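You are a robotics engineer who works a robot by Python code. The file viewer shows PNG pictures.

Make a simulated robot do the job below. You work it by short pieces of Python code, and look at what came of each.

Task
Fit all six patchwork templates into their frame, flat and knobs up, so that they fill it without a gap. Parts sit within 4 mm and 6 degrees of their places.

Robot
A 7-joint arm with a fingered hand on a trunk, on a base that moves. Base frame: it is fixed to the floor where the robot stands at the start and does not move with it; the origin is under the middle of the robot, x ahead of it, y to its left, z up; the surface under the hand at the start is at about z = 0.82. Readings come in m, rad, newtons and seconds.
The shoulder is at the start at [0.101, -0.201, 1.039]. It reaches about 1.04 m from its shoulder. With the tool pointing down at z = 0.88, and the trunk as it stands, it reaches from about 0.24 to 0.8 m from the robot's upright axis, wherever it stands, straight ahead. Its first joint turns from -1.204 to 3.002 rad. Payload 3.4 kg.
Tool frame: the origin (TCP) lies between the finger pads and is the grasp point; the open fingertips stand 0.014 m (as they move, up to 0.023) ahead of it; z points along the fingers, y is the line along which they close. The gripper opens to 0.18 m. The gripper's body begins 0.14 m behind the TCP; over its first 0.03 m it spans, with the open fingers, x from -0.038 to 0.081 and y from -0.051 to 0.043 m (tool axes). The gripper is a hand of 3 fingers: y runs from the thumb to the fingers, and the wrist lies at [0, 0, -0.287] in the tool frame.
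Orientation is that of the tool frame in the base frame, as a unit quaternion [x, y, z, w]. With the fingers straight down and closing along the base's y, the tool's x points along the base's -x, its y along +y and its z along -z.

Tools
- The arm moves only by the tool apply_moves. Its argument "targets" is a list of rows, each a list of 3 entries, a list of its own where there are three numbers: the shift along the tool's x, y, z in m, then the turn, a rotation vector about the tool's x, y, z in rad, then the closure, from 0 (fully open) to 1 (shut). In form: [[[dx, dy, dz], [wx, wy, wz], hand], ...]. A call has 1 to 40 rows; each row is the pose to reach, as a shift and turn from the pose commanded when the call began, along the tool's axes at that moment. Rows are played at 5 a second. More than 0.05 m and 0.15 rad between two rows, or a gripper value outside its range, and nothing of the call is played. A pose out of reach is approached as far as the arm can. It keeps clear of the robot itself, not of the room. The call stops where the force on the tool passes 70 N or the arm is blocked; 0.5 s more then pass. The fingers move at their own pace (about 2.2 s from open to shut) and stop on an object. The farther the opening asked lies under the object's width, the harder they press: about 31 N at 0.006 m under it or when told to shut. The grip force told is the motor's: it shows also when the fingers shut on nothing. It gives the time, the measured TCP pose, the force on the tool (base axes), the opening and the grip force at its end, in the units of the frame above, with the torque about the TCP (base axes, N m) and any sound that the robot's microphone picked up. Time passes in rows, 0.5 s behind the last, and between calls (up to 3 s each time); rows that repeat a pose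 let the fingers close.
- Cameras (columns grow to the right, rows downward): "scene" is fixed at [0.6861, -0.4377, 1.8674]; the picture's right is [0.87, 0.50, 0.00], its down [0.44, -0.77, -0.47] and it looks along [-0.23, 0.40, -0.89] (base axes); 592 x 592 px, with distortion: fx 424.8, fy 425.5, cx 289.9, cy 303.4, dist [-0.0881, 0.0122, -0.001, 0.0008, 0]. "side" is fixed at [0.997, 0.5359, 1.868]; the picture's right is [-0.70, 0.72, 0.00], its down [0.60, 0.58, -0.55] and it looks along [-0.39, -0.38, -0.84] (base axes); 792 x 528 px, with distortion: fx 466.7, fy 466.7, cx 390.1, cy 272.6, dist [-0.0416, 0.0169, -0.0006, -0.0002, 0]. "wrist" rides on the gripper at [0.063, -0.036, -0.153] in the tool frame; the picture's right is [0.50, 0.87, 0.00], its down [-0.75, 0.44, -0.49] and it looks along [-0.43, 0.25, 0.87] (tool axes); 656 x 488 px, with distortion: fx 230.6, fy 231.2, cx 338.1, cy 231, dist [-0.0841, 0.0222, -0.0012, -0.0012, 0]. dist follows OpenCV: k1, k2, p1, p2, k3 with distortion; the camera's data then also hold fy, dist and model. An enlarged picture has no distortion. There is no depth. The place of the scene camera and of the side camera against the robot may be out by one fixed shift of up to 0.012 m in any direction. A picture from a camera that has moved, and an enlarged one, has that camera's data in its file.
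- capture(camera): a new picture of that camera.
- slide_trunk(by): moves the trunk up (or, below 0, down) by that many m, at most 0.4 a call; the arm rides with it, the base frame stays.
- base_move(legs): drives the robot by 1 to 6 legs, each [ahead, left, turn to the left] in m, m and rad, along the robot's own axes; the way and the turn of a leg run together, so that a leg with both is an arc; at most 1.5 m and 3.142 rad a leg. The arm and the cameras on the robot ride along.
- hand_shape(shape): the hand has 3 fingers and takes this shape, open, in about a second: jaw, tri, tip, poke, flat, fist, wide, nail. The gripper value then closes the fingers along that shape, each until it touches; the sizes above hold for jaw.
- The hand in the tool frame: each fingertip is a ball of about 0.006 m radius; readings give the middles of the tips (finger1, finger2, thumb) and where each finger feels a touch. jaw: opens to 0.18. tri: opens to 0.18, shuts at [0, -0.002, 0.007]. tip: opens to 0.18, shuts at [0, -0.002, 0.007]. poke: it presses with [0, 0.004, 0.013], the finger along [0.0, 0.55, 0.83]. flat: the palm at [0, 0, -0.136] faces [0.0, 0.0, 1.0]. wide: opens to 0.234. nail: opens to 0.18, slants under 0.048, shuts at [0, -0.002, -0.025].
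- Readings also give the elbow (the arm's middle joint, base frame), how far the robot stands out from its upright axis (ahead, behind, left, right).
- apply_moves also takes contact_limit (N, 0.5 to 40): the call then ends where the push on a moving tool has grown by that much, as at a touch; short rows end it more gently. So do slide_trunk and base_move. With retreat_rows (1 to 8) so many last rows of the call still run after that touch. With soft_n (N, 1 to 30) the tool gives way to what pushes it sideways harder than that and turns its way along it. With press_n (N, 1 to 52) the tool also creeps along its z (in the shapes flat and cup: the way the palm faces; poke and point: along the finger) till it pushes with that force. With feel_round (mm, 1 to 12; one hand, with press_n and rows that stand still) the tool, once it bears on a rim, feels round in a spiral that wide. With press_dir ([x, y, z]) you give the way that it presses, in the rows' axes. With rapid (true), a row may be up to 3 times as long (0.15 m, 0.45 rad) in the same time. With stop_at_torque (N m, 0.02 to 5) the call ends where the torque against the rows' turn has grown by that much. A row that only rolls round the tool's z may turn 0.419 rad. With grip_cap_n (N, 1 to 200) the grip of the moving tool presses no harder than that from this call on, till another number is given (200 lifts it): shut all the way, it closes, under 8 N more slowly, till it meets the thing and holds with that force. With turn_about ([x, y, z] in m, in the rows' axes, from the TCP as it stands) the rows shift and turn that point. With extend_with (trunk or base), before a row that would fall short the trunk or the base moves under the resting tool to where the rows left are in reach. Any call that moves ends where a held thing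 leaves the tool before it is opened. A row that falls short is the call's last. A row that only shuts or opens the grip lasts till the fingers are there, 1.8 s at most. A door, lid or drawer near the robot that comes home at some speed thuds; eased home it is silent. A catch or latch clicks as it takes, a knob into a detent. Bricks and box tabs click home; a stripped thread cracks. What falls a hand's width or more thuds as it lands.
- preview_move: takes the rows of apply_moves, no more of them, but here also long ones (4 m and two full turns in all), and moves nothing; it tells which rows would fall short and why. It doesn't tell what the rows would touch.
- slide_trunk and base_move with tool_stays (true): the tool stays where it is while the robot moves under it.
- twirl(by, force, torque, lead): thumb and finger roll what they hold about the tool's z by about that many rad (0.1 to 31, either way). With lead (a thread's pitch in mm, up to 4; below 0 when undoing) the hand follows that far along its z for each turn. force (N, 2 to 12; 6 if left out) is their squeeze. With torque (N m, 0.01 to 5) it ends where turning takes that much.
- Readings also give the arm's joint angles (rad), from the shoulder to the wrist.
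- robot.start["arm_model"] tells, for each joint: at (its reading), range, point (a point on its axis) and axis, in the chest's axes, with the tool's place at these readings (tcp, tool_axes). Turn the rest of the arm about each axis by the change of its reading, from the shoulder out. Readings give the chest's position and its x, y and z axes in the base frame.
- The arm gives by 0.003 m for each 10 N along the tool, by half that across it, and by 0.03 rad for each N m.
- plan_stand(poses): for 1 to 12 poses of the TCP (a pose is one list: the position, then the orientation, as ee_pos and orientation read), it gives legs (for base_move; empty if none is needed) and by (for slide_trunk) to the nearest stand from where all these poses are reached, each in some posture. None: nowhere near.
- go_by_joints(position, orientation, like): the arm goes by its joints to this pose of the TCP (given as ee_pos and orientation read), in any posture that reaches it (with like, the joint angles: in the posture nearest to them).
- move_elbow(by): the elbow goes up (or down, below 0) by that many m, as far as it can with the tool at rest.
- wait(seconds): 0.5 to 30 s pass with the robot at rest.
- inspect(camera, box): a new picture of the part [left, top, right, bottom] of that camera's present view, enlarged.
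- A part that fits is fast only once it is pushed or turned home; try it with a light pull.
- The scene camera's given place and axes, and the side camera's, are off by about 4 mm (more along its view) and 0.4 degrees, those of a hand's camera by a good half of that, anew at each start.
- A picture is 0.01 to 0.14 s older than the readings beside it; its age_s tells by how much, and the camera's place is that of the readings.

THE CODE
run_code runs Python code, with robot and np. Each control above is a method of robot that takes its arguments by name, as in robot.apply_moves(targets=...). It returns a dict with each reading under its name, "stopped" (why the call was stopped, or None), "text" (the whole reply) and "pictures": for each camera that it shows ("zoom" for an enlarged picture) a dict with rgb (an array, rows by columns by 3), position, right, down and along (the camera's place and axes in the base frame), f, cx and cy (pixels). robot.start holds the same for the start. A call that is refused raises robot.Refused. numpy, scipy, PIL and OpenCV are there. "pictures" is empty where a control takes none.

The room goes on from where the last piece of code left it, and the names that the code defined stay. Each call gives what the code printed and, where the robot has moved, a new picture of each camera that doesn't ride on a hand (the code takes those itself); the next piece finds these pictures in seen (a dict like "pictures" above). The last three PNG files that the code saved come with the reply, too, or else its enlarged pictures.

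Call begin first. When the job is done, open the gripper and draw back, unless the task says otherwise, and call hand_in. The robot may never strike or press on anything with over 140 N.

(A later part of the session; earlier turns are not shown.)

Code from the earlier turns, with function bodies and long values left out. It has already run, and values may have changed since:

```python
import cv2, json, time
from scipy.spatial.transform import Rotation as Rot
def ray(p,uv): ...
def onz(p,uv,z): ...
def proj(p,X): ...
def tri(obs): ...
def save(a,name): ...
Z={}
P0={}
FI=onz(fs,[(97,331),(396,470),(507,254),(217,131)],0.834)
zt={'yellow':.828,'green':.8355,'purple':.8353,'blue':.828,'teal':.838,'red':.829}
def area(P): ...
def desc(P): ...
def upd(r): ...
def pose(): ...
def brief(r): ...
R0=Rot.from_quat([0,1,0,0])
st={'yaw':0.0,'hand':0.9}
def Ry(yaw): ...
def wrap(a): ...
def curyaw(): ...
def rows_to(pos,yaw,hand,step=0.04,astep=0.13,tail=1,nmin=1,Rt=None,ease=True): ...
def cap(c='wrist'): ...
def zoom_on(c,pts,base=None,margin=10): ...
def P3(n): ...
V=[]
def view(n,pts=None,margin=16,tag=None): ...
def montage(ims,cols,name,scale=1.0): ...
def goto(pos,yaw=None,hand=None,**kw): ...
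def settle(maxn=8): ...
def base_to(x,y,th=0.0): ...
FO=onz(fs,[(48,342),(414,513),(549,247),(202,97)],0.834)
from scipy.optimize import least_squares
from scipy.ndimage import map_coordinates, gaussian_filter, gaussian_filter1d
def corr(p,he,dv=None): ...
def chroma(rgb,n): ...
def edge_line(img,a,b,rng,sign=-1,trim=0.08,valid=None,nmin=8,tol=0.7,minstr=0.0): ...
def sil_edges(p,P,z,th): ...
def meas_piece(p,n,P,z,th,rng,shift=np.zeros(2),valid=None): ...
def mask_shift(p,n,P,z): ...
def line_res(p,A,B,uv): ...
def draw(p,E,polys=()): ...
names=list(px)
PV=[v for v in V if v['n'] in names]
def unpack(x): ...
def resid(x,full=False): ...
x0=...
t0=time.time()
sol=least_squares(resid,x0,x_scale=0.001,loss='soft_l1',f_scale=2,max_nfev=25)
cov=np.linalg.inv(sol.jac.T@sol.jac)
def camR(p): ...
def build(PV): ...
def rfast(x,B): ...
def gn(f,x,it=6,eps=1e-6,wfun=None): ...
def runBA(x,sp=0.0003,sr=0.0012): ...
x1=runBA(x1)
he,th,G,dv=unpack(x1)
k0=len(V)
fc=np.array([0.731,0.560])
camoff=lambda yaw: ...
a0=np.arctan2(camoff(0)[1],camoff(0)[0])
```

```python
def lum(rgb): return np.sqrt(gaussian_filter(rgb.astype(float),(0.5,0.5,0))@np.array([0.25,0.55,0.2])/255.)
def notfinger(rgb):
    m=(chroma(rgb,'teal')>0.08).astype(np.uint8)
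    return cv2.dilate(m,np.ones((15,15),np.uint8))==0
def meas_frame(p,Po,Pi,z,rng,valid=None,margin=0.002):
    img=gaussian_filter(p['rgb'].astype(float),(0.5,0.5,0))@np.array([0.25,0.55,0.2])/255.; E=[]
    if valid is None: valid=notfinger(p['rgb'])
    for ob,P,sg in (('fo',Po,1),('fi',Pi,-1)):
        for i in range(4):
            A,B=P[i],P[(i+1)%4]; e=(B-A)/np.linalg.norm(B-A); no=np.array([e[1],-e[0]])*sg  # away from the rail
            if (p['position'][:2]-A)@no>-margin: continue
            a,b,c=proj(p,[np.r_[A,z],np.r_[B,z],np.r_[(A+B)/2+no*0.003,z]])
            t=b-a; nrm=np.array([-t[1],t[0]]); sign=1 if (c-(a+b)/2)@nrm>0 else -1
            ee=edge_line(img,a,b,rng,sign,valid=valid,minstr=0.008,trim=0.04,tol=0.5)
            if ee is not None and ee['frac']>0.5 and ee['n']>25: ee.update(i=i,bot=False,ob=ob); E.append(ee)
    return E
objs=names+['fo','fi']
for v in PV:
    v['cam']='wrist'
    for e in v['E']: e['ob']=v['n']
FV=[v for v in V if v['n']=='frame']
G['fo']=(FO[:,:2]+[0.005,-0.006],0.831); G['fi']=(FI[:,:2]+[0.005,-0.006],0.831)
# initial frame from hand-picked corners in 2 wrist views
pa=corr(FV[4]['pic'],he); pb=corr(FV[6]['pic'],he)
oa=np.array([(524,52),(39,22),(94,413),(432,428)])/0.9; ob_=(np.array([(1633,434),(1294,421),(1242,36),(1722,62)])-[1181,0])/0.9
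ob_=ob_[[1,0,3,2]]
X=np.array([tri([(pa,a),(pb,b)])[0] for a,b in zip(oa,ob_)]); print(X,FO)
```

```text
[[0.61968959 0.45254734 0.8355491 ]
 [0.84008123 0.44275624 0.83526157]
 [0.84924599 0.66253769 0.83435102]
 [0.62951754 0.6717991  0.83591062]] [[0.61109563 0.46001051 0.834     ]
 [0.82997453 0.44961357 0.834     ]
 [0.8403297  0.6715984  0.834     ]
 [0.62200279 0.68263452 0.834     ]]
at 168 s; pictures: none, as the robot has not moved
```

```python
def inset(P,d):
    out=[]
    m=len(P); d=np.broadcast_to(d,(m,))
    for i in range(m):
        e0=P[i]-P[i-1]; e1=P[(i+1)%m]-P[i]
        n0=np.array([-e0[1],e0[0]])/np.linalg.norm(e0); n1=np.array([-e1[1],e1[0]])/np.linalg.norm(e1)
        out.append(P[i]+np.linalg.solve(np.array([n0,n1]),[d[i-1],d[i]]))
    return np.array(out)
G['fo']=(X[:,:2],0.835); G['fi']=(inset(X[:,:2],0.02),0.835)
for v in FV:
    v['cam']='wrist'; v['E']=meas_frame(corr(v['pic'],he),G['fo'][0],G['fi'][0],0.835,7)
XV=[]
for c in('scene','side'):
    for n in names:
        sh=mask_shift(Z[n,c],n,P0[n],zt[n])
        E=meas_piece(Z[n,c],n,P0[n],zt[n],0.006,6,sh)
        for e in E: e['ob']=n
        XV.append(dict(n=n,pic=Z[n,c],cam=c,E=E,tag=None))
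    XV.append(dict(n='frame',pic=Z['frame',c],cam=c,E=[],tag=None))
nv={n:len(G[n][0]) for n in objs}; offs=dict(zip(objs,np.cumsum([0]+[nv[n] for n in objs]))); NV=sum(nv.values())
zi={n:min(k,6) for k,n in enumerate(objs)}; ci={'wrist':0,'scene':1,'side':2}
def unp(x):
    H=x[:18].reshape(3,6); th=x[18]; zz=x[19:26]; XY=x[26:26+2*NV].reshape(-1,2); dv=x[26+2*NV:].reshape(-1,6)
    return H,th,zz,XY,dv
def build2(AV):
    o={k:[] for k in('vi','d','ia','ib','zi','bot','lab','sg')}
    for k,v in enumerate(AV):
        p=v['pic']
        for e in v['E']:
            for uv in e['uv']:
                q=np.array([(uv[0]-p['cx'])/p['f'],(uv[1]-p['cy'])/p['f'],1]); n=e['ob']
                for key,val in zip(o,(k,q/np.linalg.norm(q),offs[n]+e['i'],offs[n]+(e['i']+1)%nv[n],zi[n],float(e['bot']),(k,v['cam'],n,e['i'],int(e['bot'])),0.00005 if v['cam']=='wrist' and n in names else 0.0001)): o[key].append(val)
    B={k:(np.array(a) if k!='lab' else a) for k,a in o.items()}
    B.update(R=np.array([camR(v['pic']) for v in AV]),C=np.array([v['pic']['position'] for v in AV]),ci=np.array([ci[v['cam']] for v in AV]))
    return B
def rf2(x,B):
    H,th,zz,XY,dv=unp(x); h=H[B['ci']]
    R=Rot.from_rotvec(dv[:,3:]).as_matrix()@B['R']@Rot.from_rotvec(h[:,3:]).as_matrix(); C=B['C']+np.einsum('nij,nj->ni',B['R'],h[:,:3])+dv[:,:3]
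    z=zz[B['zi']]-th*B['bot']
    A=np.c_[XY[B['ia']],z]-C[B['vi']]; Bb=np.c_[XY[B['ib']],z]-C[B['vi']]
    nr=np.cross(A,Bb); nr/=np.linalg.norm(nr,axis=1,keepdims=True)
    return (np.einsum('nij,nj->ni',R[B['vi']],B['d'])*nr).sum(1)*np.linalg.norm((A+Bb)/2,axis=1)
AV=PV+FV+XV
def runBA2(x,sp=0.0004,sr=0.0015):
    global G,H,th,DV,he
    B=build2(AV); m=len(B['vi'])
    sg=np.array([([1e-5]*3+[3e-5]*3 if v['cam']!='wrist' else [sp]*3+[sr]*3 if v['tag']!='loose' else [0.003]*3+[0.005]*3) for v in AV]).ravel()
    hp=np.array([0.003]*3+[0.005]*3+([0.012]*3+[0.008]*3)*2)
    f=lambda x: np.r_[rf2(x,B)/B['sg'],x[-len(sg):]/sg,x[:18]/hp]
    x,J=gn(f,x,3,wfun=lambda r:np.r_[1/np.sqrt(1+(r[:m]/40)**2),np.ones(len(r)-m)])
    x,J=gn(f,x,7,wfun=lambda r:np.r_[1/np.sqrt(1+(r[:m]/2)**2),np.ones(len(r)-m)])
    r=rf2(x,B); H,th,zz,XY,DV=unp(x); he=H[0]
    print('H',(H*1000).round(2),'th',th,'mad mm',np.median(np.abs(r))*1000,'sd',(np.sqrt(np.diag(np.linalg.inv(J.T@J)))[:26]*1000).round(2))
    print('dv rms',(DV[:len(PV)+len(FV)].std(0)*1000).round(2))
    print('outl',[(l,round(q*1000,2)) for l,q in zip(B['lab'],r) if abs(q)>0.00025])
    for n in objs:
        G[n]=(XY[offs[n]:offs[n]+nv[n]].copy(),zz[zi[n]]); P,z=G[n]; L,a=desc(P); print(n,round(z,4),(L*1000).round(2),a.round(2))
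    return x
x2=np.r_[he,np.zeros(12),0.006,[G[n][1] for n in objs[:7]],np.concatenate([G[n][0].ravel() for n in objs]),np.zeros(6*len(AV))]
x2=runBA2(x2)
def remeasure():
    for v,d in zip(AV,DV):
        p=corr(v['pic'],H[ci[v['cam']]],d)
        if v['n']=='frame': v['E']=meas_frame(p,G['fo'][0],G['fi'][0],G['fo'][1],3)
        else:
            v['E']=meas_piece(p,v['n'],G[v['n']][0],G[v['n']][1],th,3)
            for e in v['E']: e['ob']=v['n']
remeasure(); x2=runBA2(x2)
ims=[]
for v,d in zip(AV,DV):
    if v['n']=='frame':
        p=corr(v['pic'],H[ci[v['cam']]],d); ims.append(draw(p,v['E'],[np.c_[G[o][0],np.full(4,G[o][1])] for o in('fo','fi')]))
montage(ims[4:8]+ims[-2:],3,'m.png',0.85)
```

```text
H [[-0.25 -2.59 -1.96 -2.2   4.13 -2.55]
 [-0.69  6.42 -6.35 -3.47  2.81 -2.97]
 [-0.46 -5.77  3.22 -3.33 -3.25  0.69]] th 0.006502542521372949 mad mm 0.02445719816019787 sd [0.18 1.38 2.44 0.7  0.68 0.7  1.57 1.56 2.51 0.76 1.33 0.61 0.94 1.9  2.4  0.9  0.72 0.45 0.1  2.81 2.81 2.8  2.81 2.81 2.81 2.85]
dv rms [0.39 0.38 0.53 1.17 1.32 0.68]
outl [((21, 'wrist', 'green', 2, 0), -0.61), ((21, 'wrist', 'green', 2, 0), -0.6), ((22, 'wrist', 'green', 2, 0), 0.61), ((22, 'wrist', 'green', 2, 0), 0.57), ((30, 'wrist', 'fo', 0, 0), 0.35), ((30, 'wrist', 'fo', 1, 0), -0.36), ((30, 'wrist', 'fo', 2, 0), 0.72), ((30, 'wrist', 'fo', 2, 0), 0.26), ((31, 'wrist', 'fo', 2, 0), -0.51), ((32, 'wrist', 'fo', 2, 0), -0.59), ((32, 'wrist', 'fo', 2, 0), -0.31), ((33, 'wrist', 'fo', 2, 0), -0.98), ((33, 'wrist', 'fo', 2, 0), -1.19), ((36, 'wrist', 'fo', 1, 0), -0.32), ((37, 'wrist', 'fo', 2, 0), 0.38), ((39, 'wrist', 'fo', 2, 0), 1.6), ((39, 'wrist', 'fo', 2, 0), 2.69), ((49, 'side', 'green', 0, 1), 0.26), ((49, 'side', 'green', 0, 1), 0.33), ((49, 'side', 'green', 1, 0), -3.73), ((49,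 'side', 'green', 1, 0), -3.68), ((49, 'side', 'green', 2, 0), 0.31), ((50, 'side', 'purple', 0, 1), -0.71)]
yellow 0.8265 [ 41.28 119.23  71.81  95.83] [116.3   80.67  73.1   89.93]
green 0.8321 [108.26  59.86 123.72] [28.94 90.02 61.05]
purple 0.8329 [ 83.1   68.07  53.96 128.52] [ 63.78  89.84 151.22  55.17]
blue 0.827 [85.84 42.63 55.37 52.89] [ 70.75  71.01 119.    99.25]
teal 0.8331 [ 43.52 121.28  61.1  107.11] [106.96  82.28  80.86  89.9 ]
red 0.8274 [28.89 86.39 67.81 74.53 87.45] [124.68 109.07 109.2   97.76  99.28]
fo 0.8357 [220.23 221.45 220.16 222.32] [89.87 90.11 90.12 89.9 ]
fi 0.8357 [178.52 180.8  178.11 180.42] [89.86 90.01 89.87 90.26]
H [[-0.27 -2.61 -1.61 -1.89  4.19 -2.14]
 [-0.93  6.79 -6.06 -3.23  3.12 -2.32]
 [-2.94 -4.41  3.82 -2.31 -1.42  0.4 ]] th 0.006537865913467554 mad mm 0.02697929796186457 sd [0.17 1.38 2.43 0.65 0.64 0.55 0.7  1.48 2.49 0.63 0.58 0.34 0.75 1.75 2.37 0.71 0.59 0.38 0.09 2.8  2.8  2.8  2.8  2.8  2.8  2.8 ]
dv rms [0.38 0.38 0.45 1.19 1.31 0.65]
outl [((21, 'wrist', 'green', 2, 0), -0.87), ((21, 'wrist', 'green', 2, 0), -0.86), ((22, 'wrist', 'green', 2, 0), 0.62), ((22, 'wrist', 'green', 2, 0), 0.62), ((30, 'wrist', 'fo', 0, 0), 0.27), ((30, 'wrist', 'fo', 1, 0), -0.38), ((30, 'wrist', 'fo', 2, 0), 0.84), ((30, 'wrist', 'fo', 2, 0), 0.35), ((31, 'wrist', 'fo', 2, 0), -0.41), ((32, 'wrist', 'fo', 2, 0), -0.53), ((32, 'wrist', 'fo', 2, 0), -0.26), ((33, 'wrist', 'fo', 2, 0), -0.83), ((33, 'wrist', 'fo', 2, 0), -1.0), ((36, 'wrist', 'fo', 1, 0), -0.25), ((37, 'wrist', 'fo', 2, 0), 1.39), ((37, 'wrist', 'fo', 2, 0), 2.15), ((38, 'wrist', 'fi', 3, 0), 0.42), ((39, 'wrist', 'fo', 0, 0), 0.39), ((39, 'wrist', 'fo', 0, 0), 0.37), ((39, 'wrist', 'fo', 2, 0), 1.51), ((39, 'wrist', 'fo', 2, 0), 2.3), ((49, 'side', 'green', 0, 1), 0.27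), ((49, 'side', 'green', 0, 1), 0.3), ((49, 'side', 'green', 2, 0), 0.28), ((49, 'side', 'green', 2, 0), 0.37), ((50, 'side', 'purple', 0, 1), 0.26), ((50, 'side', 'purple', 0, 1), -0.59)]
yellow 0.8265 [ 41.24 119.04  71.67  95.66] [116.28  80.67  73.09  89.97]
green 0.832 [108.17  59.84 123.64] [28.95 90.02 61.04]
purple 0.8327 [ 83.03  68.    53.92 128.42] [ 63.77  89.85 151.22  55.17]
blue 0.8267 [85.81 42.61 55.35 52.86] [ 70.75  71.   119.01  99.25]
teal 0.8329 [ 43.49 121.19  61.05 107.03] [106.97  82.28  80.86  89.9 ]
red 0.8268 [28.9  86.43 67.82 74.55 87.48] [124.7  109.05 109.21  97.77  99.29]
fo 0.8359 [219.73 220.89 219.66 221.62] [89.92 90.07 90.12 89.89]
fi 0.8359 [177.38 180.48 177.43 180.16] [89.88 90.14 89.76 90.23]
at 168 s; pictures: none, as the robot has not moved
```

View /workdir/runs/start0/m.png

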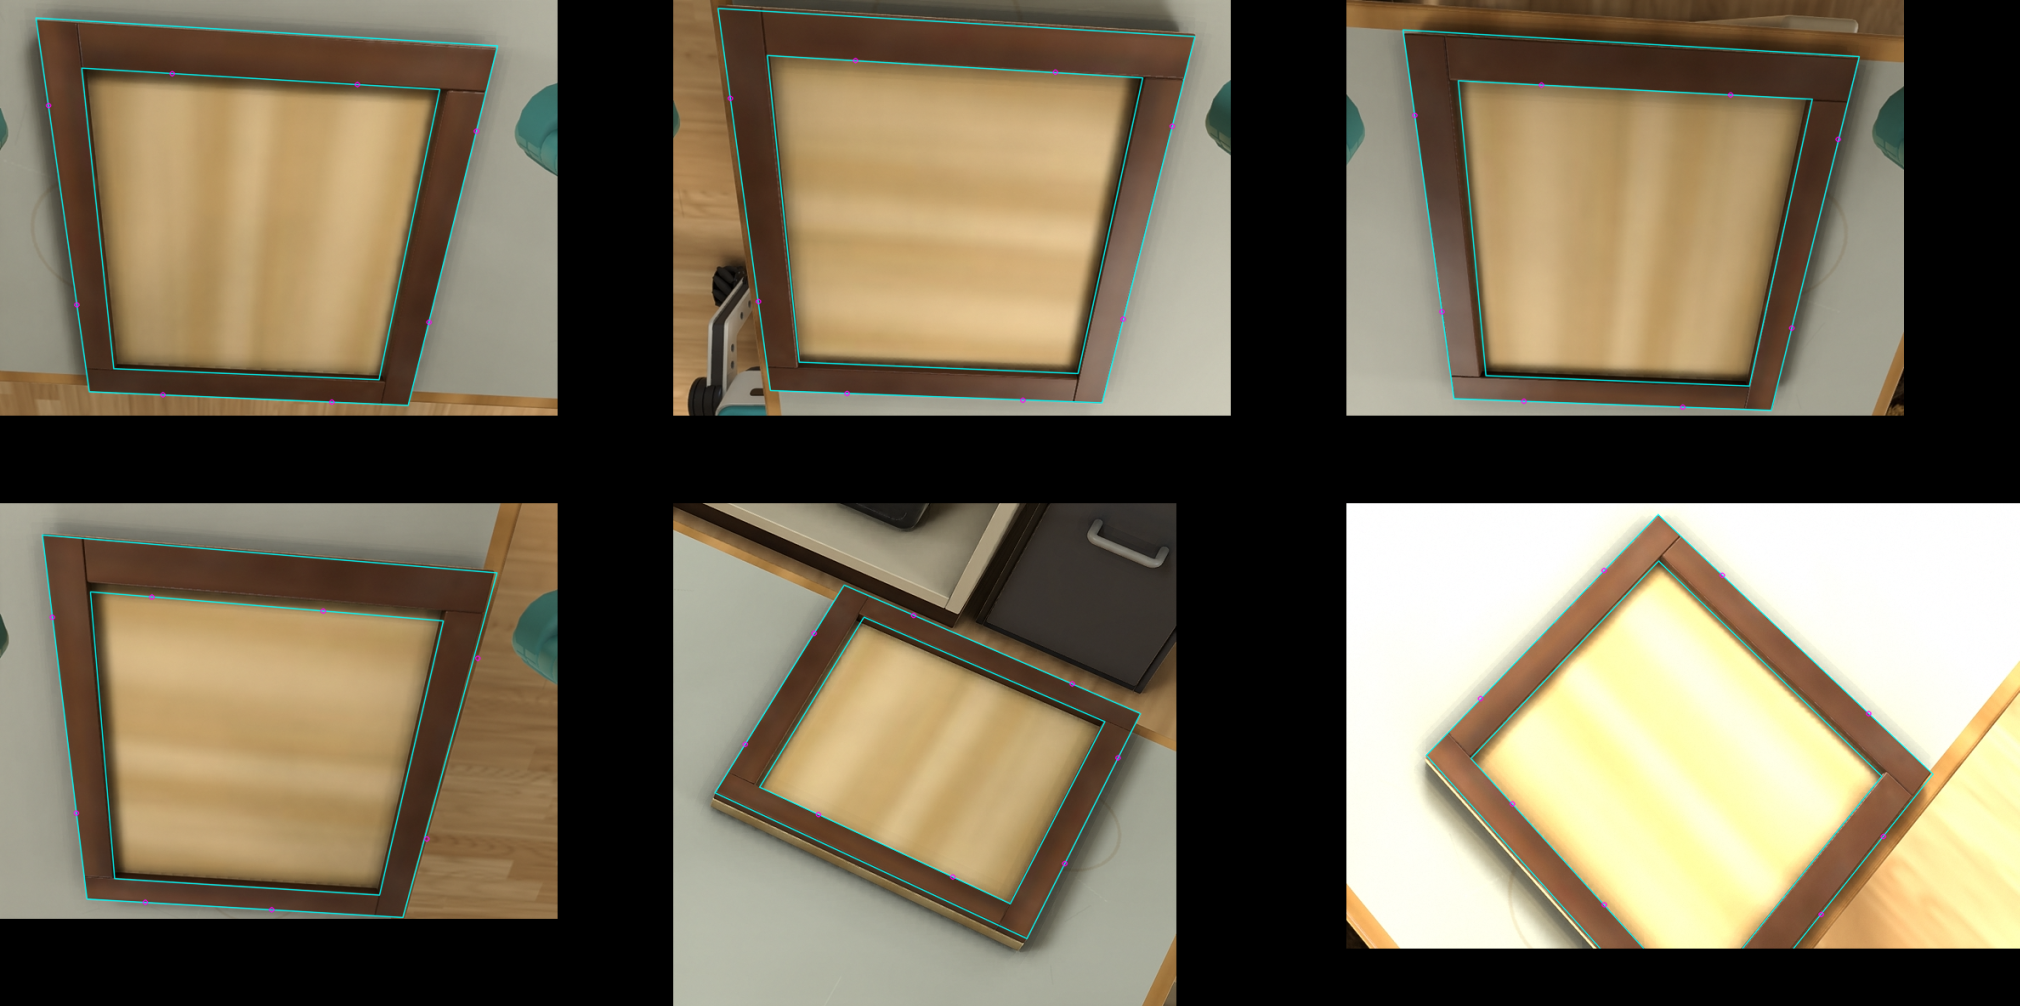

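```python
def ortho(p,cen,half,z,res=0.0002,ang=0.0):
    hx,hy=np.broadcast_to(half,(2,))
    gx,gy=np.meshgrid(np.arange(-hx,hx,res),np.arange(hy,-hy,-res)); c,s=np.cos(ang),np.sin(ang)
    X=np.c_[cen[0]+(c*gx-s*gy).ravel(),cen[1]+(s*gx+c*gy).ravel(),np.full(gx.size,z)]
    uv=proj(p,X).astype(np.float32)
    return cv2.remap(p['rgb'],uv[:,0].reshape(gx.shape),uv[:,1].reshape(gx.shape),cv2.INTER_CUBIC)
Po=G['fo'][0]; fcen=Po.mean(0); e=(Po[1]-Po[0]+Po[2]-Po[3]); fang=np.arctan2(e[1],e[0]); print(fcen,np.degrees(fang))
ims=[]
for k in (4,5,6,7):
    v=FV[k]; p=corr(v['pic'],he,DV[len(PV)+k])
    im=ortho(p,fcen,0.118,0.8359,0.0003,fang); ims.append(im)
montage(ims,2,'o.png')
import matplotlib; matplotlib.use('Agg'); import matplotlib.pyplot as plt
fig,ax=plt.subplots(4,2,figsize=(14,12))
for j,k in enumerate((4,5,6,7)):
    p=corr(FV[k]['pic'],he,DV[len(PV)+k])
    im=ortho(p,fcen,(0.06,0.118),0.8359,0.0001,fang+[0,np.pi/2,np.pi,-np.pi/2][j]).astype(float).mean(1)
    y=np.arange(0.118,-0.118,-0.0001)[:len(im)]*1000
    for a,s in zip(ax[j],(y<-82,y>82)):
        for c,col in enumerate('rgb'): a.plot(y[s],im[s,c],col)
        a.plot(y[s],1000*(im[s,0]-im[s,1])/im[s].sum(1),'k'); a.grid()
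plt.tight_layout(); plt.savefig('prof.png',dpi=90)
```

```text
[0.73386447 0.55740626] -2.5590746353287495
Traceback (most recent call last):
  File "code20", line 14, in <module>
    import matplotlib; matplotlib.use('Agg'); import matplotlib.pyplot as plt
    ^^^^^^^^^^^^^^^^^
ModuleNotFoundError: No module named 'matplotlib'
at 168 s; pictures: o.png
```

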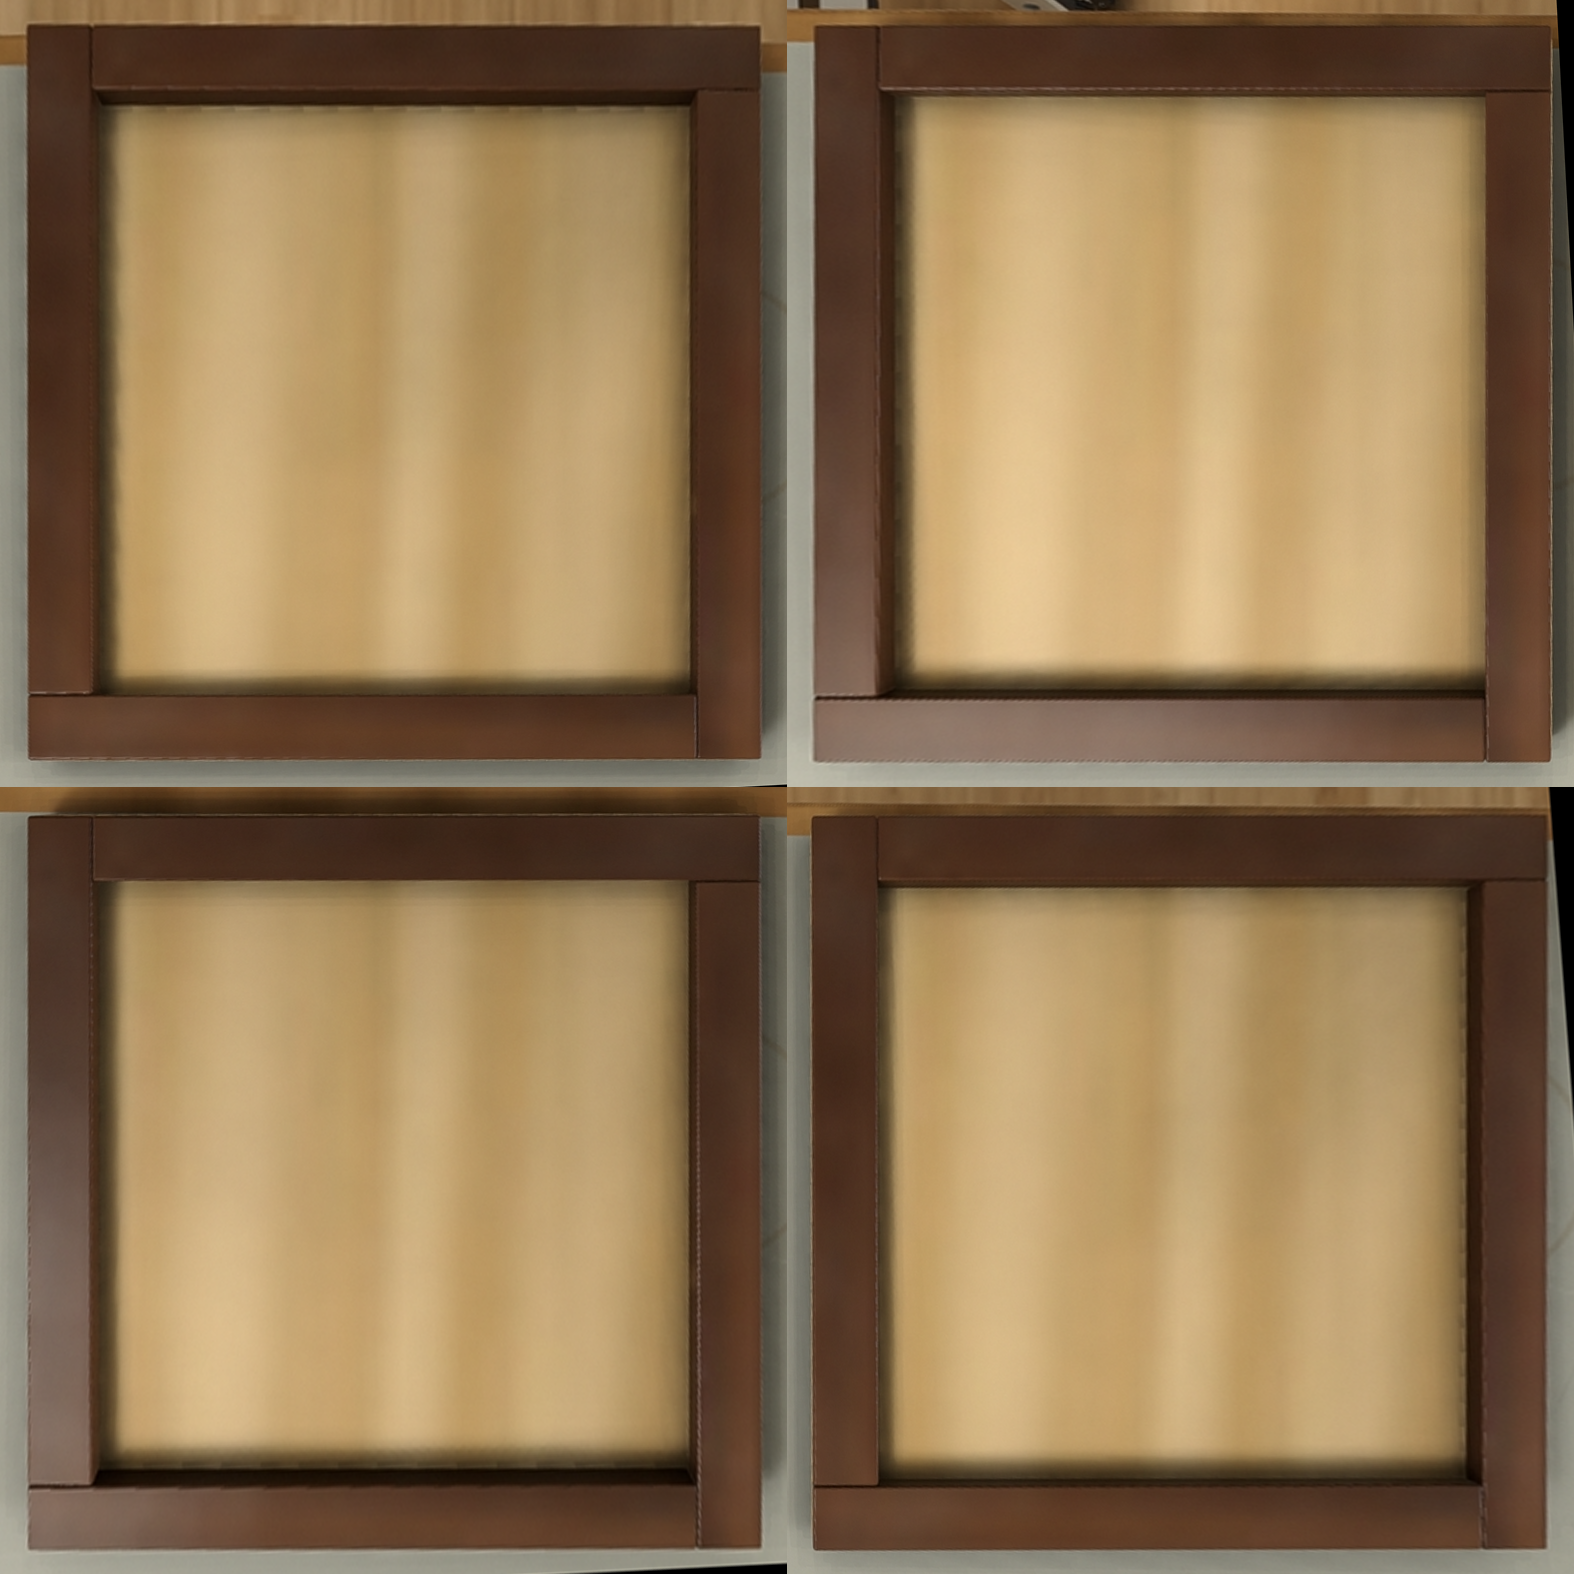

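```python
def sq(c,a,s):
    R=np.array([[np.cos(a),-np.sin(a)],[np.sin(a),np.cos(a)]]); return c+(np.array([[-1,-1],[1,-1],[1,1],[-1,1]])*s/2)@R.T
def meas_frame(p,Po,Pi,z,rng,valid=None,margin=0.002,inner=True):
    a_=gaussian_filter(p['rgb'].astype(float),(0.5,0.5,0)); E=[]
    img=(a_[...,1]-0.55*a_[...,0])/255.   # ~0 on the rail, >0 on floor, shadow and table
    if valid is None: valid=notfinger(p['rgb'])
    for ob,P,sg in (('fo',Po,1),('fi',Pi,-1))[:2 if inner else 1]:
        for i in range(4):
            A,B=P[i],P[(i+1)%4]; e=(B-A)/np.linalg.norm(B-A); no=np.array([e[1],-e[0]])*sg
            if (p['position'][:2]-A)@no>-margin: continue
            a,b,c=proj(p,[np.r_[A,z],np.r_[B,z],np.r_[(A+B)/2+no*0.003,z]])
            t=b-a; nrm=np.array([-t[1],t[0]]); sign=1 if (c-(a+b)/2)@nrm>0 else -1
            ee=edge_line(img,a,b,rng,sign,valid=valid,minstr=0.004,trim=0.04,tol=0.5)
            if ee is not None and ee['frac']>0.6 and ee['n']>25: ee.update(i=i,bot=False,ob=ob); E.append(ee)
    return E
G['fo']=(sq(fcen,fang,0.220),0.8359); G['fi']=(sq(fcen,fang,0.1812),0.8359)
def remeasure(rf=2):
    for v,d in zip(AV,DV):
        p=corr(v['pic'],H[ci[v['cam']]],d)
        if v['n']=='frame': v['E']=meas_frame(p,G['fo'][0],G['fi'][0],G['fo'][1],rf)
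        else:
            v['E']=meas_piece(p,v['n'],G[v['n']][0],G[v['n']][1],th,3)
            for e in v['E']: e['ob']=v['n']
            if v['n']=='green': v['E']=[e for e in v['E'] if not(e['i']==2 and not e['bot'])]
remeasure(2.5); x2=runBA2(x2); remeasure(1.5); x2=runBA2(x2)
for v in AV:
    if v['n']=='frame': print(v['cam'],[(e['ob'],e['i'],round(e['frac'],2),round(e['g'],3)) for e in v['E']])
print(G['fo'][0].mean(0),G['fi'][0].mean(0))
```

```text
H [[ 0.09 -2.32 -1.84 -1.23  3.04 -2.61]
 [ 0.14  6.26 -6.43 -3.58  2.21 -2.01]
 [-2.62 -4.87  3.4  -2.58 -1.69  0.45]] th 0.006454345652263028 mad mm 0.02343207254989593 sd [0.16 1.38 2.43 0.62 0.62 0.54 0.69 1.47 2.49 0.61 0.58 0.34 0.73 1.74 2.37 0.69 0.58 0.38 0.09 2.8  2.8  2.8  2.8  2.8  2.8  2.8 ]
dv rms [0.38 0.35 0.4  1.35 1.26 0.76]
outl [((33, 'wrist', 'fo', 1, 0), 0.34), ((37, 'wrist', 'fo', 1, 0), 0.32), ((39, 'wrist', 'fo', 2, 0), 2.74), ((39, 'wrist', 'fo', 2, 0), 3.03), ((50, 'side', 'purple', 0, 1), 0.26), ((50, 'side', 'purple', 0, 1), -0.59), ((52, 'side', 'teal', 1, 1), 0.29)]
yellow 0.8266 [ 41.27 119.11  71.74  95.71] [116.29  80.66  73.09  89.95]
green 0.8319 [108.18  59.84 123.66] [28.94 90.03 61.02]
purple 0.833 [ 83.07  68.02  53.96 128.47] [ 63.77  89.85 151.22  55.16]
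blue 0.8269 [85.86 42.64 55.37 52.89] [ 70.75  70.99 119.01  99.25]
teal 0.8332 [ 43.5  121.21  61.07 107.05] [106.97  82.27  80.86  89.9 ]
red 0.8271 [28.9  86.44 67.84 74.56 87.49] [124.7  109.05 109.2   97.76  99.28]
fo 0.8363 [219.81 220.13 219.42 220.46] [89.94 89.96 90.12 89.98]
fi 0.8363 [182.07 180.94 182.01 180.73] [89.92 90.06 89.88 90.14]
H [[ 0.18 -2.29 -1.92 -1.27  2.75 -2.74]
 [ 0.04  6.03 -6.45 -3.75  2.3  -2.  ]
 [-2.54 -4.59  3.48 -2.33 -1.75  0.44]] th 0.006455625424676862 mad mm 0.023126847307427274 sd [0.16 1.38 2.43 0.61 0.61 0.54 0.69 1.47 2.49 0.61 0.57 0.33 0.73 1.74 2.36 0.68 0.58 0.38 0.09 2.8  2.8  2.8  2.8  2.8  2.8  2.8 ]
dv rms [0.39 0.35 0.39 1.37 1.27 0.77]
outl [((33, 'wrist', 'fo', 1, 0), 0.29), ((37, 'wrist', 'fo', 1, 0), 0.28), ((50, 'side', 'purple', 0, 1), 0.26), ((50, 'side', 'purple', 0, 1), -0.59), ((52, 'side', 'teal', 1, 1), 0.31)]
yellow 0.8267 [ 41.27 119.11  71.74  95.71] [116.3   80.66  73.1   89.95]
green 0.832 [108.18  59.84 123.66] [28.94 90.03 61.03]
purple 0.833 [ 83.07  68.02  53.96 128.47] [ 63.77  89.84 151.22  55.16]
blue 0.8269 [85.86 42.64 55.37 52.89] [ 70.75  71.   119.01  99.25]
teal 0.8334 [ 43.5  121.19  61.06 107.03] [106.97  82.27  80.86  89.9 ]
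red 0.8272 [28.9  86.45 67.84 74.57 87.5 ] [124.7  109.06 109.2   97.76  99.28]
fo 0.8364 [219.79 220.04 219.42 220.37] [89.93 89.98 90.11 89.99]
fi 0.8364 [182.12 181.   182.05 180.79] [89.93 90.05 89.88 90.14]
wrist [('fo', 0, 1.0, 0.091), ('fo', 1, 1.0, 0.044), ('fo', 2, 0.64, 0.009), ('fo', 3, 1.0, 0.071)]
wrist [('fo', 0, 1.0, 0.083), ('fo', 1, 0.87, 0.028), ('fo', 2, 0.92, 0.009), ('fo', 3, 1.0, 0.083)]
wrist [('fo', 0, 0.99, 0.069), ('fo', 1, 0.92, 0.028), ('fo', 2, 0.98, 0.058), ('fo', 3, 1.0, 0.087)]
wrist [('fo', 0, 1.0, 0.075), ('fo', 1, 1.0, 0.051), ('fo', 2, 1.0, 0.06), ('fo', 3, 0.99, 0.072)]
wrist [('fo', 1, 1.0, 0.032), ('fo', 2, 0.99, 0.06), ('fo', 3, 1.0, 0.08), ('fi', 0, 0.98, 0.023)]
wrist [('fo', 0, 1.0, 0.062), ('fo', 2, 1.0, 0.018), ('fo', 3, 0.99, 0.095), ('fi', 1, 1.0, 0.039)]
wrist [('fo', 0, 1.0, 0.088), ('fo', 1, 1.0, 0.037), ('fo', 3, 1.0, 0.063), ('fi', 2, 0.99, 0.049)]
wrist [('fo', 0, 1.0, 0.078), ('fo', 1, 1.0, 0.066), ('fo', 2, 0.99, 0.019), ('fi', 3, 0.97, 0.021)]
wrist [('fo', 1, 1.0, 0.069), ('fo', 2, 1.0, 0.056), ('fi', 0, 0.98, 0.032), ('fi', 3, 1.0, 0.023)]
wrist [('fo', 0, 1.0, 0.076), ('fo', 1, 1.0, 0.071), ('fo', 2, 0.92, 0.013), ('fi', 3, 0.98, 0.023)]
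wrist [('fo', 1, 1.0, 0.042), ('fo', 2, 1.0, 0.061), ('fo', 3, 0.84, 0.079), ('fi', 0, 0.99, 0.032)]
scene [('fo', 1, 0.96, 0.031), ('fo', 2, 0.99, 0.048), ('fo', 3, 1.0, 0.096), ('fi', 0, 1.0, 0.109)]
side [('fo', 0, 1.0, 0.112), ('fo', 2, 0.76, 0.013), ('fo', 3, 1.0, 0.142), ('fi', 1, 1.0, 0.076)]
[0.73389486 0.55695078] [0.73385664 0.55701438]
at 168 s; pictures: none, as the robot has not moved
```

```python
def centroid(P):
    x,y=P.T; x1,y1=np.roll(x,-1),np.roll(y,-1); c=x*y1-x1*y; return np.array([((x+x1)*c).sum(),((y+y1)*c).sum()])/(3*c.sum())
def R2(a): return np.array([[np.cos(a),-np.sin(a)],[np.sin(a),np.cos(a)]])
C0={n:centroid(G[n][0]) for n in names}
M={n:G[n][0]-C0[n] for n in names}   # model; angle 0 = as it lies at the start
def put(n,q): return M[n]@R2(q[2]).T+q[:2]
# wall contacts: (piece, edge, wall) walls 0:-y 1:+x 2:+y 3:-x (frame axes), layout rotation 0
wallc=[('yellow',3,0),('yellow',2,3),('purple',0,0),('purple',1,1),('green',0,1),('green',1,2),('blue',2,2),('teal',2,2),('teal',3,3)]
def edir(P,i): e=P[(i+1)%len(P)]-P[i]; return np.arctan2(e[1],e[0])
q0={}
for n,i,w in wallc:
    if n not in q0: q0[n]=np.array([0,0,wrap(w*np.pi/2-edir(M[n],i))])
for n,c in {'yellow':(-.05,-.06),'purple':(.06,-.04),'green':(.07,.055),'blue':(0,.065),'teal':(-.06,.035)}.items(): q0[n][:2]=c
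# red: edge facing blue's edge 0
q0['red']=np.array([0,0,wrap(edir(put('blue',q0['blue']),0)+np.pi-edir(M['red'],1))])
def dist_line(P,i,pts):
    a=P[i];e=P[(i+1)%len(P)]-a; no=np.array([e[1],-e[0]])/np.linalg.norm(e); return (pts-a)@no
pairs=[]
for a in range(6):
    for b in range(a+1,6):
        A,B=put(names[a],q0[names[a]]),put(names[b],q0[names[b]])
        for i in range(len(A)):
            for j in range(len(B)):
                if abs(wrap(edir(A,i)-edir(B,j)-np.pi))<0.02 and np.abs(dist_line(A,i,B[[j,(j+1)%len(B)]])).max()<0.025: pairs.append((names[a],i,names[b],j))
print(pairs)
def layout(S,gw=None):
    def f(x):
        Q={n:put(n,x[3*k:3*k+3]) for k,n in enumerate(names)}; g=x[18]; W=sq(np.zeros(2),0,S if S else x[19]); r=[]
        for n,i,w in wallc: r+=list(-dist_line(W,w,Q[n][[i,(i+1)%len(Q[n])]])-(g if gw is None else gw))
        for a,i,b,j in pairs: r+=list(dist_line(Q[a],i,Q[b][[j,(j+1)%len(Q[b])]])-g)
        return np.array(r)*1000
    s=least_squares(f,np.r_[np.concatenate([q0[n] for n in names]),0.001,0.18])
    print('gap',s.x[18]*1000,'res',np.round(s.fun,2))
    return {n:s.x[3*k:3*k+3] for k,n in enumerate(names)}
LQ=layout(0.1815); LQ2=layout(0.1815,0.0006)
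COL={'yellow':(230,190,20),'green':(50,150,50),'purple':(120,50,160),'blue':(40,80,200),'teal':(30,150,140),'red':(200,30,30)}
im=np.full((900,900,3),255,np.uint8); tp=lambda P:np.round((np.c_[450+P[:,0]*4500,450-P[:,1]*4500])*16).astype(np.int32)
cv2.polylines(im,[tp(sq(np.zeros(2),0,0.1815))],True,(0,0,0),1,cv2.LINE_AA,4)
for n in names:
    cv2.fillPoly(im,[tp(put(n,LQ[n]))],COL[n],cv2.LINE_AA,4); cv2.circle(im,tuple(tp(LQ[n][None,:2])[0]),16*34,(220,170,110),-1,cv2.LINE_AA,4); print(n,LQ[n].round(4),C0[n].round(4))
save(im,'lay.png')
```

```text
[('yellow', 0, 'purple', 3), ('yellow', 1, 'teal', 0), ('yellow', 1, 'red', 3), ('green', 2, 'purple', 2), ('green', 2, 'blue', 1), ('green', 2, 'red', 0), ('purple', 3, 'red', 4), ('blue', 3, 'teal', 1), ('blue', 0, 'red', 1), ('teal', 1, 'red', 2)]
gap 1.0253326644080627 res [-0.12 -0.07 -0.11 -0.13  0.05 -0.07 -0.25 -0.16  0.25  0.29  0.16  0.14 -0.2  -0.21 -0.01 -0.09  0.16  0.22 -0.04 -0.14 -0.08 -0.09 -0.01 -0.11  0.15  0.04
  0.1   0.13  0.08  0.11 -0.06 -0.02  0.04  0.13 -0.11 -0.16  0.1   0.07]
gap 1.5589118725477247 res [-0.04 -0.08  0.01 -0.09  0.06 -0.1  -0.17 -0.11  0.22  0.23  0.14  0.11 -0.23 -0.22  0.07 -0.01  0.1   0.15 -0.01 -0.03 -0.01  0.03 -0.05 -0.11  0.11  0.
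  0.01  0.07  0.15  0.17 -0.1  -0.06 -0.04  0.03 -0.16 -0.27  0.16  0.1 ]
yellow [-0.0422 -0.0608  0.5781] [0.4248 0.2851]
green [ 0.0695  0.0535 -1.1649] [0.4241 0.0389]
purple [ 0.0579 -0.0478 -1.4721] [ 0.6079 -0.0392]
blue [ 0.0021  0.0658 -0.4003] [0.756  0.0451]
teal [-0.063   0.0364 -0.6213] [ 0.404  -0.2985]
red [0.0067 0.003  2.4955] [ 0.7584 -0.2871]
at 168 s; pictures: lay.png
```

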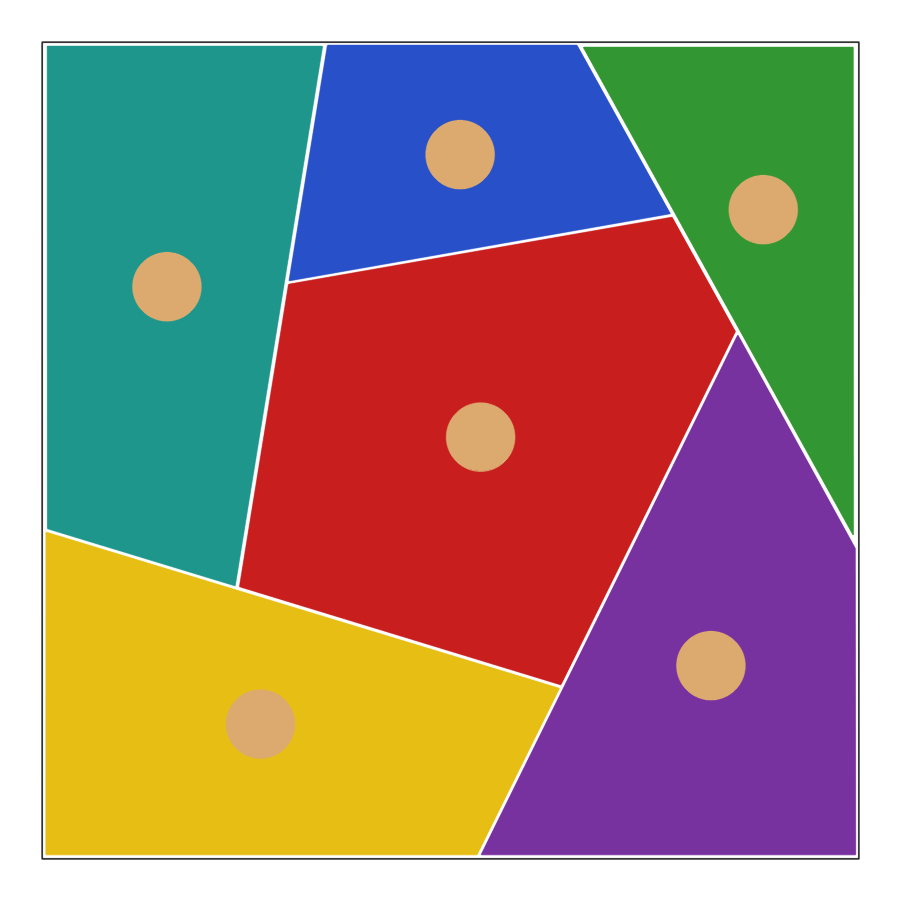

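```python
FR=dict(c=(G['fo'][0].mean(0)+G['fi'][0].mean(0))/2,a=np.mean([wrap(edir(G['fo'][0],i)-i*np.pi/2) for i in range(4)]),z=G['fo'][1],so=0.2199,si=0.1815)
print(FR,np.degrees(FR['a']))
# tool pose from the wrist camera's reported place (4 decimals)
w=cap(); p_,R_=pose(); 
Rs=[(Rot.from_quat(v['q']).inv()*Rot.from_matrix(camR(v['pic']))) for v in V if v['tag']!='loose']
Rtc=Rot.concatenate(Rs).mean(); Ttc=np.array([(Rot.from_matrix(camR(v['pic']))*Rtc.inv()).inv().apply(v['pic']['position']-v['ee']) for v in V if v['tag']!='loose'])
print(Ttc.mean(0),Ttc.std(0),(np.array([(r*Rtc.inv()).as_rotvec() for r in Rs]).std(0))); Ttc=Ttc.mean(0)
def toolpose(p):
    R=Rot.from_matrix(camR(p))*Rtc.inv(); return p['position']-R.apply(Ttc),R
def yt(R):
    Mx=(R*R0.inv()).as_matrix(); y=np.arctan2(Mx[1,0]-Mx[0,1],Mx[0,0]+Mx[1,1]); y=st['yaw']+wrap(y-st['yaw']); return y,(R*Ry(y).inv()).as_rotvec()[:2]
def rel(d=(0,0,0),w=(0,0,0),hand=None,n=1,tail=2,**kw):
    """relative move, base axes"""
    p,R=pose(); hand=st['hand'] if hand is None else hand
    dd=R.inv().apply(np.array(d,float)); ww=R.inv().apply(np.array(w,float))
    rows=[[(dd*s).tolist(),(ww*s).tolist(),float(hand)] for s in list(np.arange(1,n+1)/n)+[1.0]*tail]
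    r=upd(robot.apply_moves(targets=rows,**kw)); st['hand']=hand; st['yaw']=curyaw(); return r
def fit_cam_to_frame(p):
    """correction of the camera pose so that the frame is where the model has it"""
    Po,Pi=sq(FR['c'],FR['a'],FR['so']),sq(FR['c'],FR['a'],FR['si']); d=np.zeros(6)
    for rng in (6,2):
        E=meas_frame(corr(p,he,d),Po,Pi,FR['z'],rng,inner=False)
        def f(d):
            q=corr(p,he,d); r=[line_res(q,np.r_[Po[e['i']],FR['z']],np.r_[Po[(e['i']+1)%4],FR['z']],e['uv'])/0.0001 for e in E]
            return np.r_[np.concatenate(r),d/np.array([.002,.002,.0006,.001,.001,.005])]
        d,J=gn(f,d,3)
    return d,E
goto([0.73,0.54,0.93],0.3,0,tail=3)
def probe(lbl):
    z=zoom_on('wrist',np.c_[sq(FR['c'],FR['a'],0.23),np.full(4,FR['z'])],margin=2); d,E=fit_cam_to_frame(z)
    p,R=toolpose(z); y,t=yt(R); pv=z['position']+d[:3]+Rot.from_rotvec(d[3:]).apply(p-z['position'])
    print(lbl,'read',((p-[0.73,0.54,0.93])*1000).round(2),round((y-0.3)*1000,1),(t*1000).round(1),'seen',((pv-[0.73,0.54,0.93])*1000).round(2),round((y+d[5]-0.3)*1000,1),len(E))
probe('0')
robot.wait(seconds=1); probe('wait')
for d,w in [((0.0005,0,0),0),((0.0005,0,0),0),((0.0005,0,0),0),((-0.0005,0,0),0),((-0.0005,0,0),0),((0,0.0005,0),0),((0,0.0005,0),0),((0,-0.0005,0),0),((0,0,0),0),((0,0,0),0.005),((0,0,0),0.005),((0,0,0),-0.005),((0,0,-0.005),0),((0,0,-0.005),0),((0,0,0.005),0)]:
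    rel(d,(0,0,w)); probe(str((np.array(d)*1000,w)))
```

```text
{'c': array([0.73387575, 0.55698258]), 'a': -0.043900944733351155, 'z': 0.8364418065724286, 'so': 0.2199, 'si': 0.1815} -2.5153388498581
[ 0.06320878 -0.03659016 -0.15325335] [0.00114265 0.00107834 0.00089356] [0.00153114 0.00152004 0.00140662]
0 read [-1.92 -0.87 -0.31] 3.9 [-1.3  1.9] seen [-1.66 -0.3  -0.05] 4.0 4
wait read [-1.9  -1.05 -0.3 ] 4.4 [-0.7  2.2] seen [-1.71 -0.47 -0.04] 4.5 4
(array([0.5, 0. , 0. ]), 0) read [-1.67 -0.25  0.08] 6.1 [-0.6  2.7] seen [-1.04 -0.66 -0.47] 4.6 4
(array([0.5, 0. , 0. ]), 0) read [ 0.13 -0.23 -0.55] 4.2 [-1.1  2.7] seen [-0.4  -0.79 -0.05] 4.7 4
(array([0.5, 0. , 0. ]), 0) read [ 1.98 -0.13  1.14] 3.5 [-0.2  2. ] seen [ 0.77 -0.01 -0.12] 4.6 4
(array([-0.5,  0. ,  0. ]), 0) read [ 0.34 -0.72 -0.01] 4.0 [-0.3  2.7] seen [-0.11 -0.21 -0.4 ] 4.4 4
(array([-0.5,  0. ,  0. ]), 0) read [ 0.21 -0.7  -0.01] 4.1 [-0.2  2.9] seen [-0.18 -0.17 -0.44] 4.6 4
(array([0. , 0.5, 0. ]), 0) read [-1.21  0.14  1.5 ] 3.9 [0.1 3.1] seen [-0.96 -0.1   0.06] 4.5 4
(array([0. , 0.5, 0. ]), 0) read [0.28 0.19 0.07] 4.9 [-1.2  2.2] seen [-0.75  1.14 -0.05] 4.6 4
(array([ 0. , -0.5,  0. ]), 0) read [-0.68  0.89  0.13] 5.2 [-0.7  3.7] seen [-0.72  0.54 -0.37] 4.7 4
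(array([0, 0, 0]), 0) read [-0.77  0.9   0.13] 5.1 [-0.6  3.7] seen [-0.77  0.52 -0.34] 4.6 4
(array([0, 0, 0]), 0.005) read [-0.78  0.9   0.13] 5.1 [-0.6  3.8] seen [-0.77  0.54 -0.36] 4.6 4
(array([0, 0, 0]), 0.005) read [-0.34  0.1   0.36] 14.4 [-0.9  2.8] seen [-0.46  0.49  0.22] 13.5 4
(array([0, 0, 0]), -0.005) read [-0.21  0.05  0.25] 14.1 [-1.2  2.7] seen [-0.37  0.46  0.14] 13.2 4
(array([ 0.,  0., -5.]), 0) read [-2.51  0.11 -5.03] 12.3 [-0.8  4.7] seen [-0.82  0.73 -5.55] 13.2 4
(array([ 0.,  0., -5.]), 0) read [-0.01  1.1  -9.06] 12.5 [1.6 3.9] seen [ -0.6    0.3  -10.07] 13.4 4
(array([0., 0., 5.]), 0) read [ 0.6   0.22 -5.62] 12.5 [-0.2  5.2] seen [-0.21  0.73 -5.37] 13.4 4
at 182 s; pictures: scene, side, 242_zoom.png, 245_zoom.png, 248_zoom.png
```

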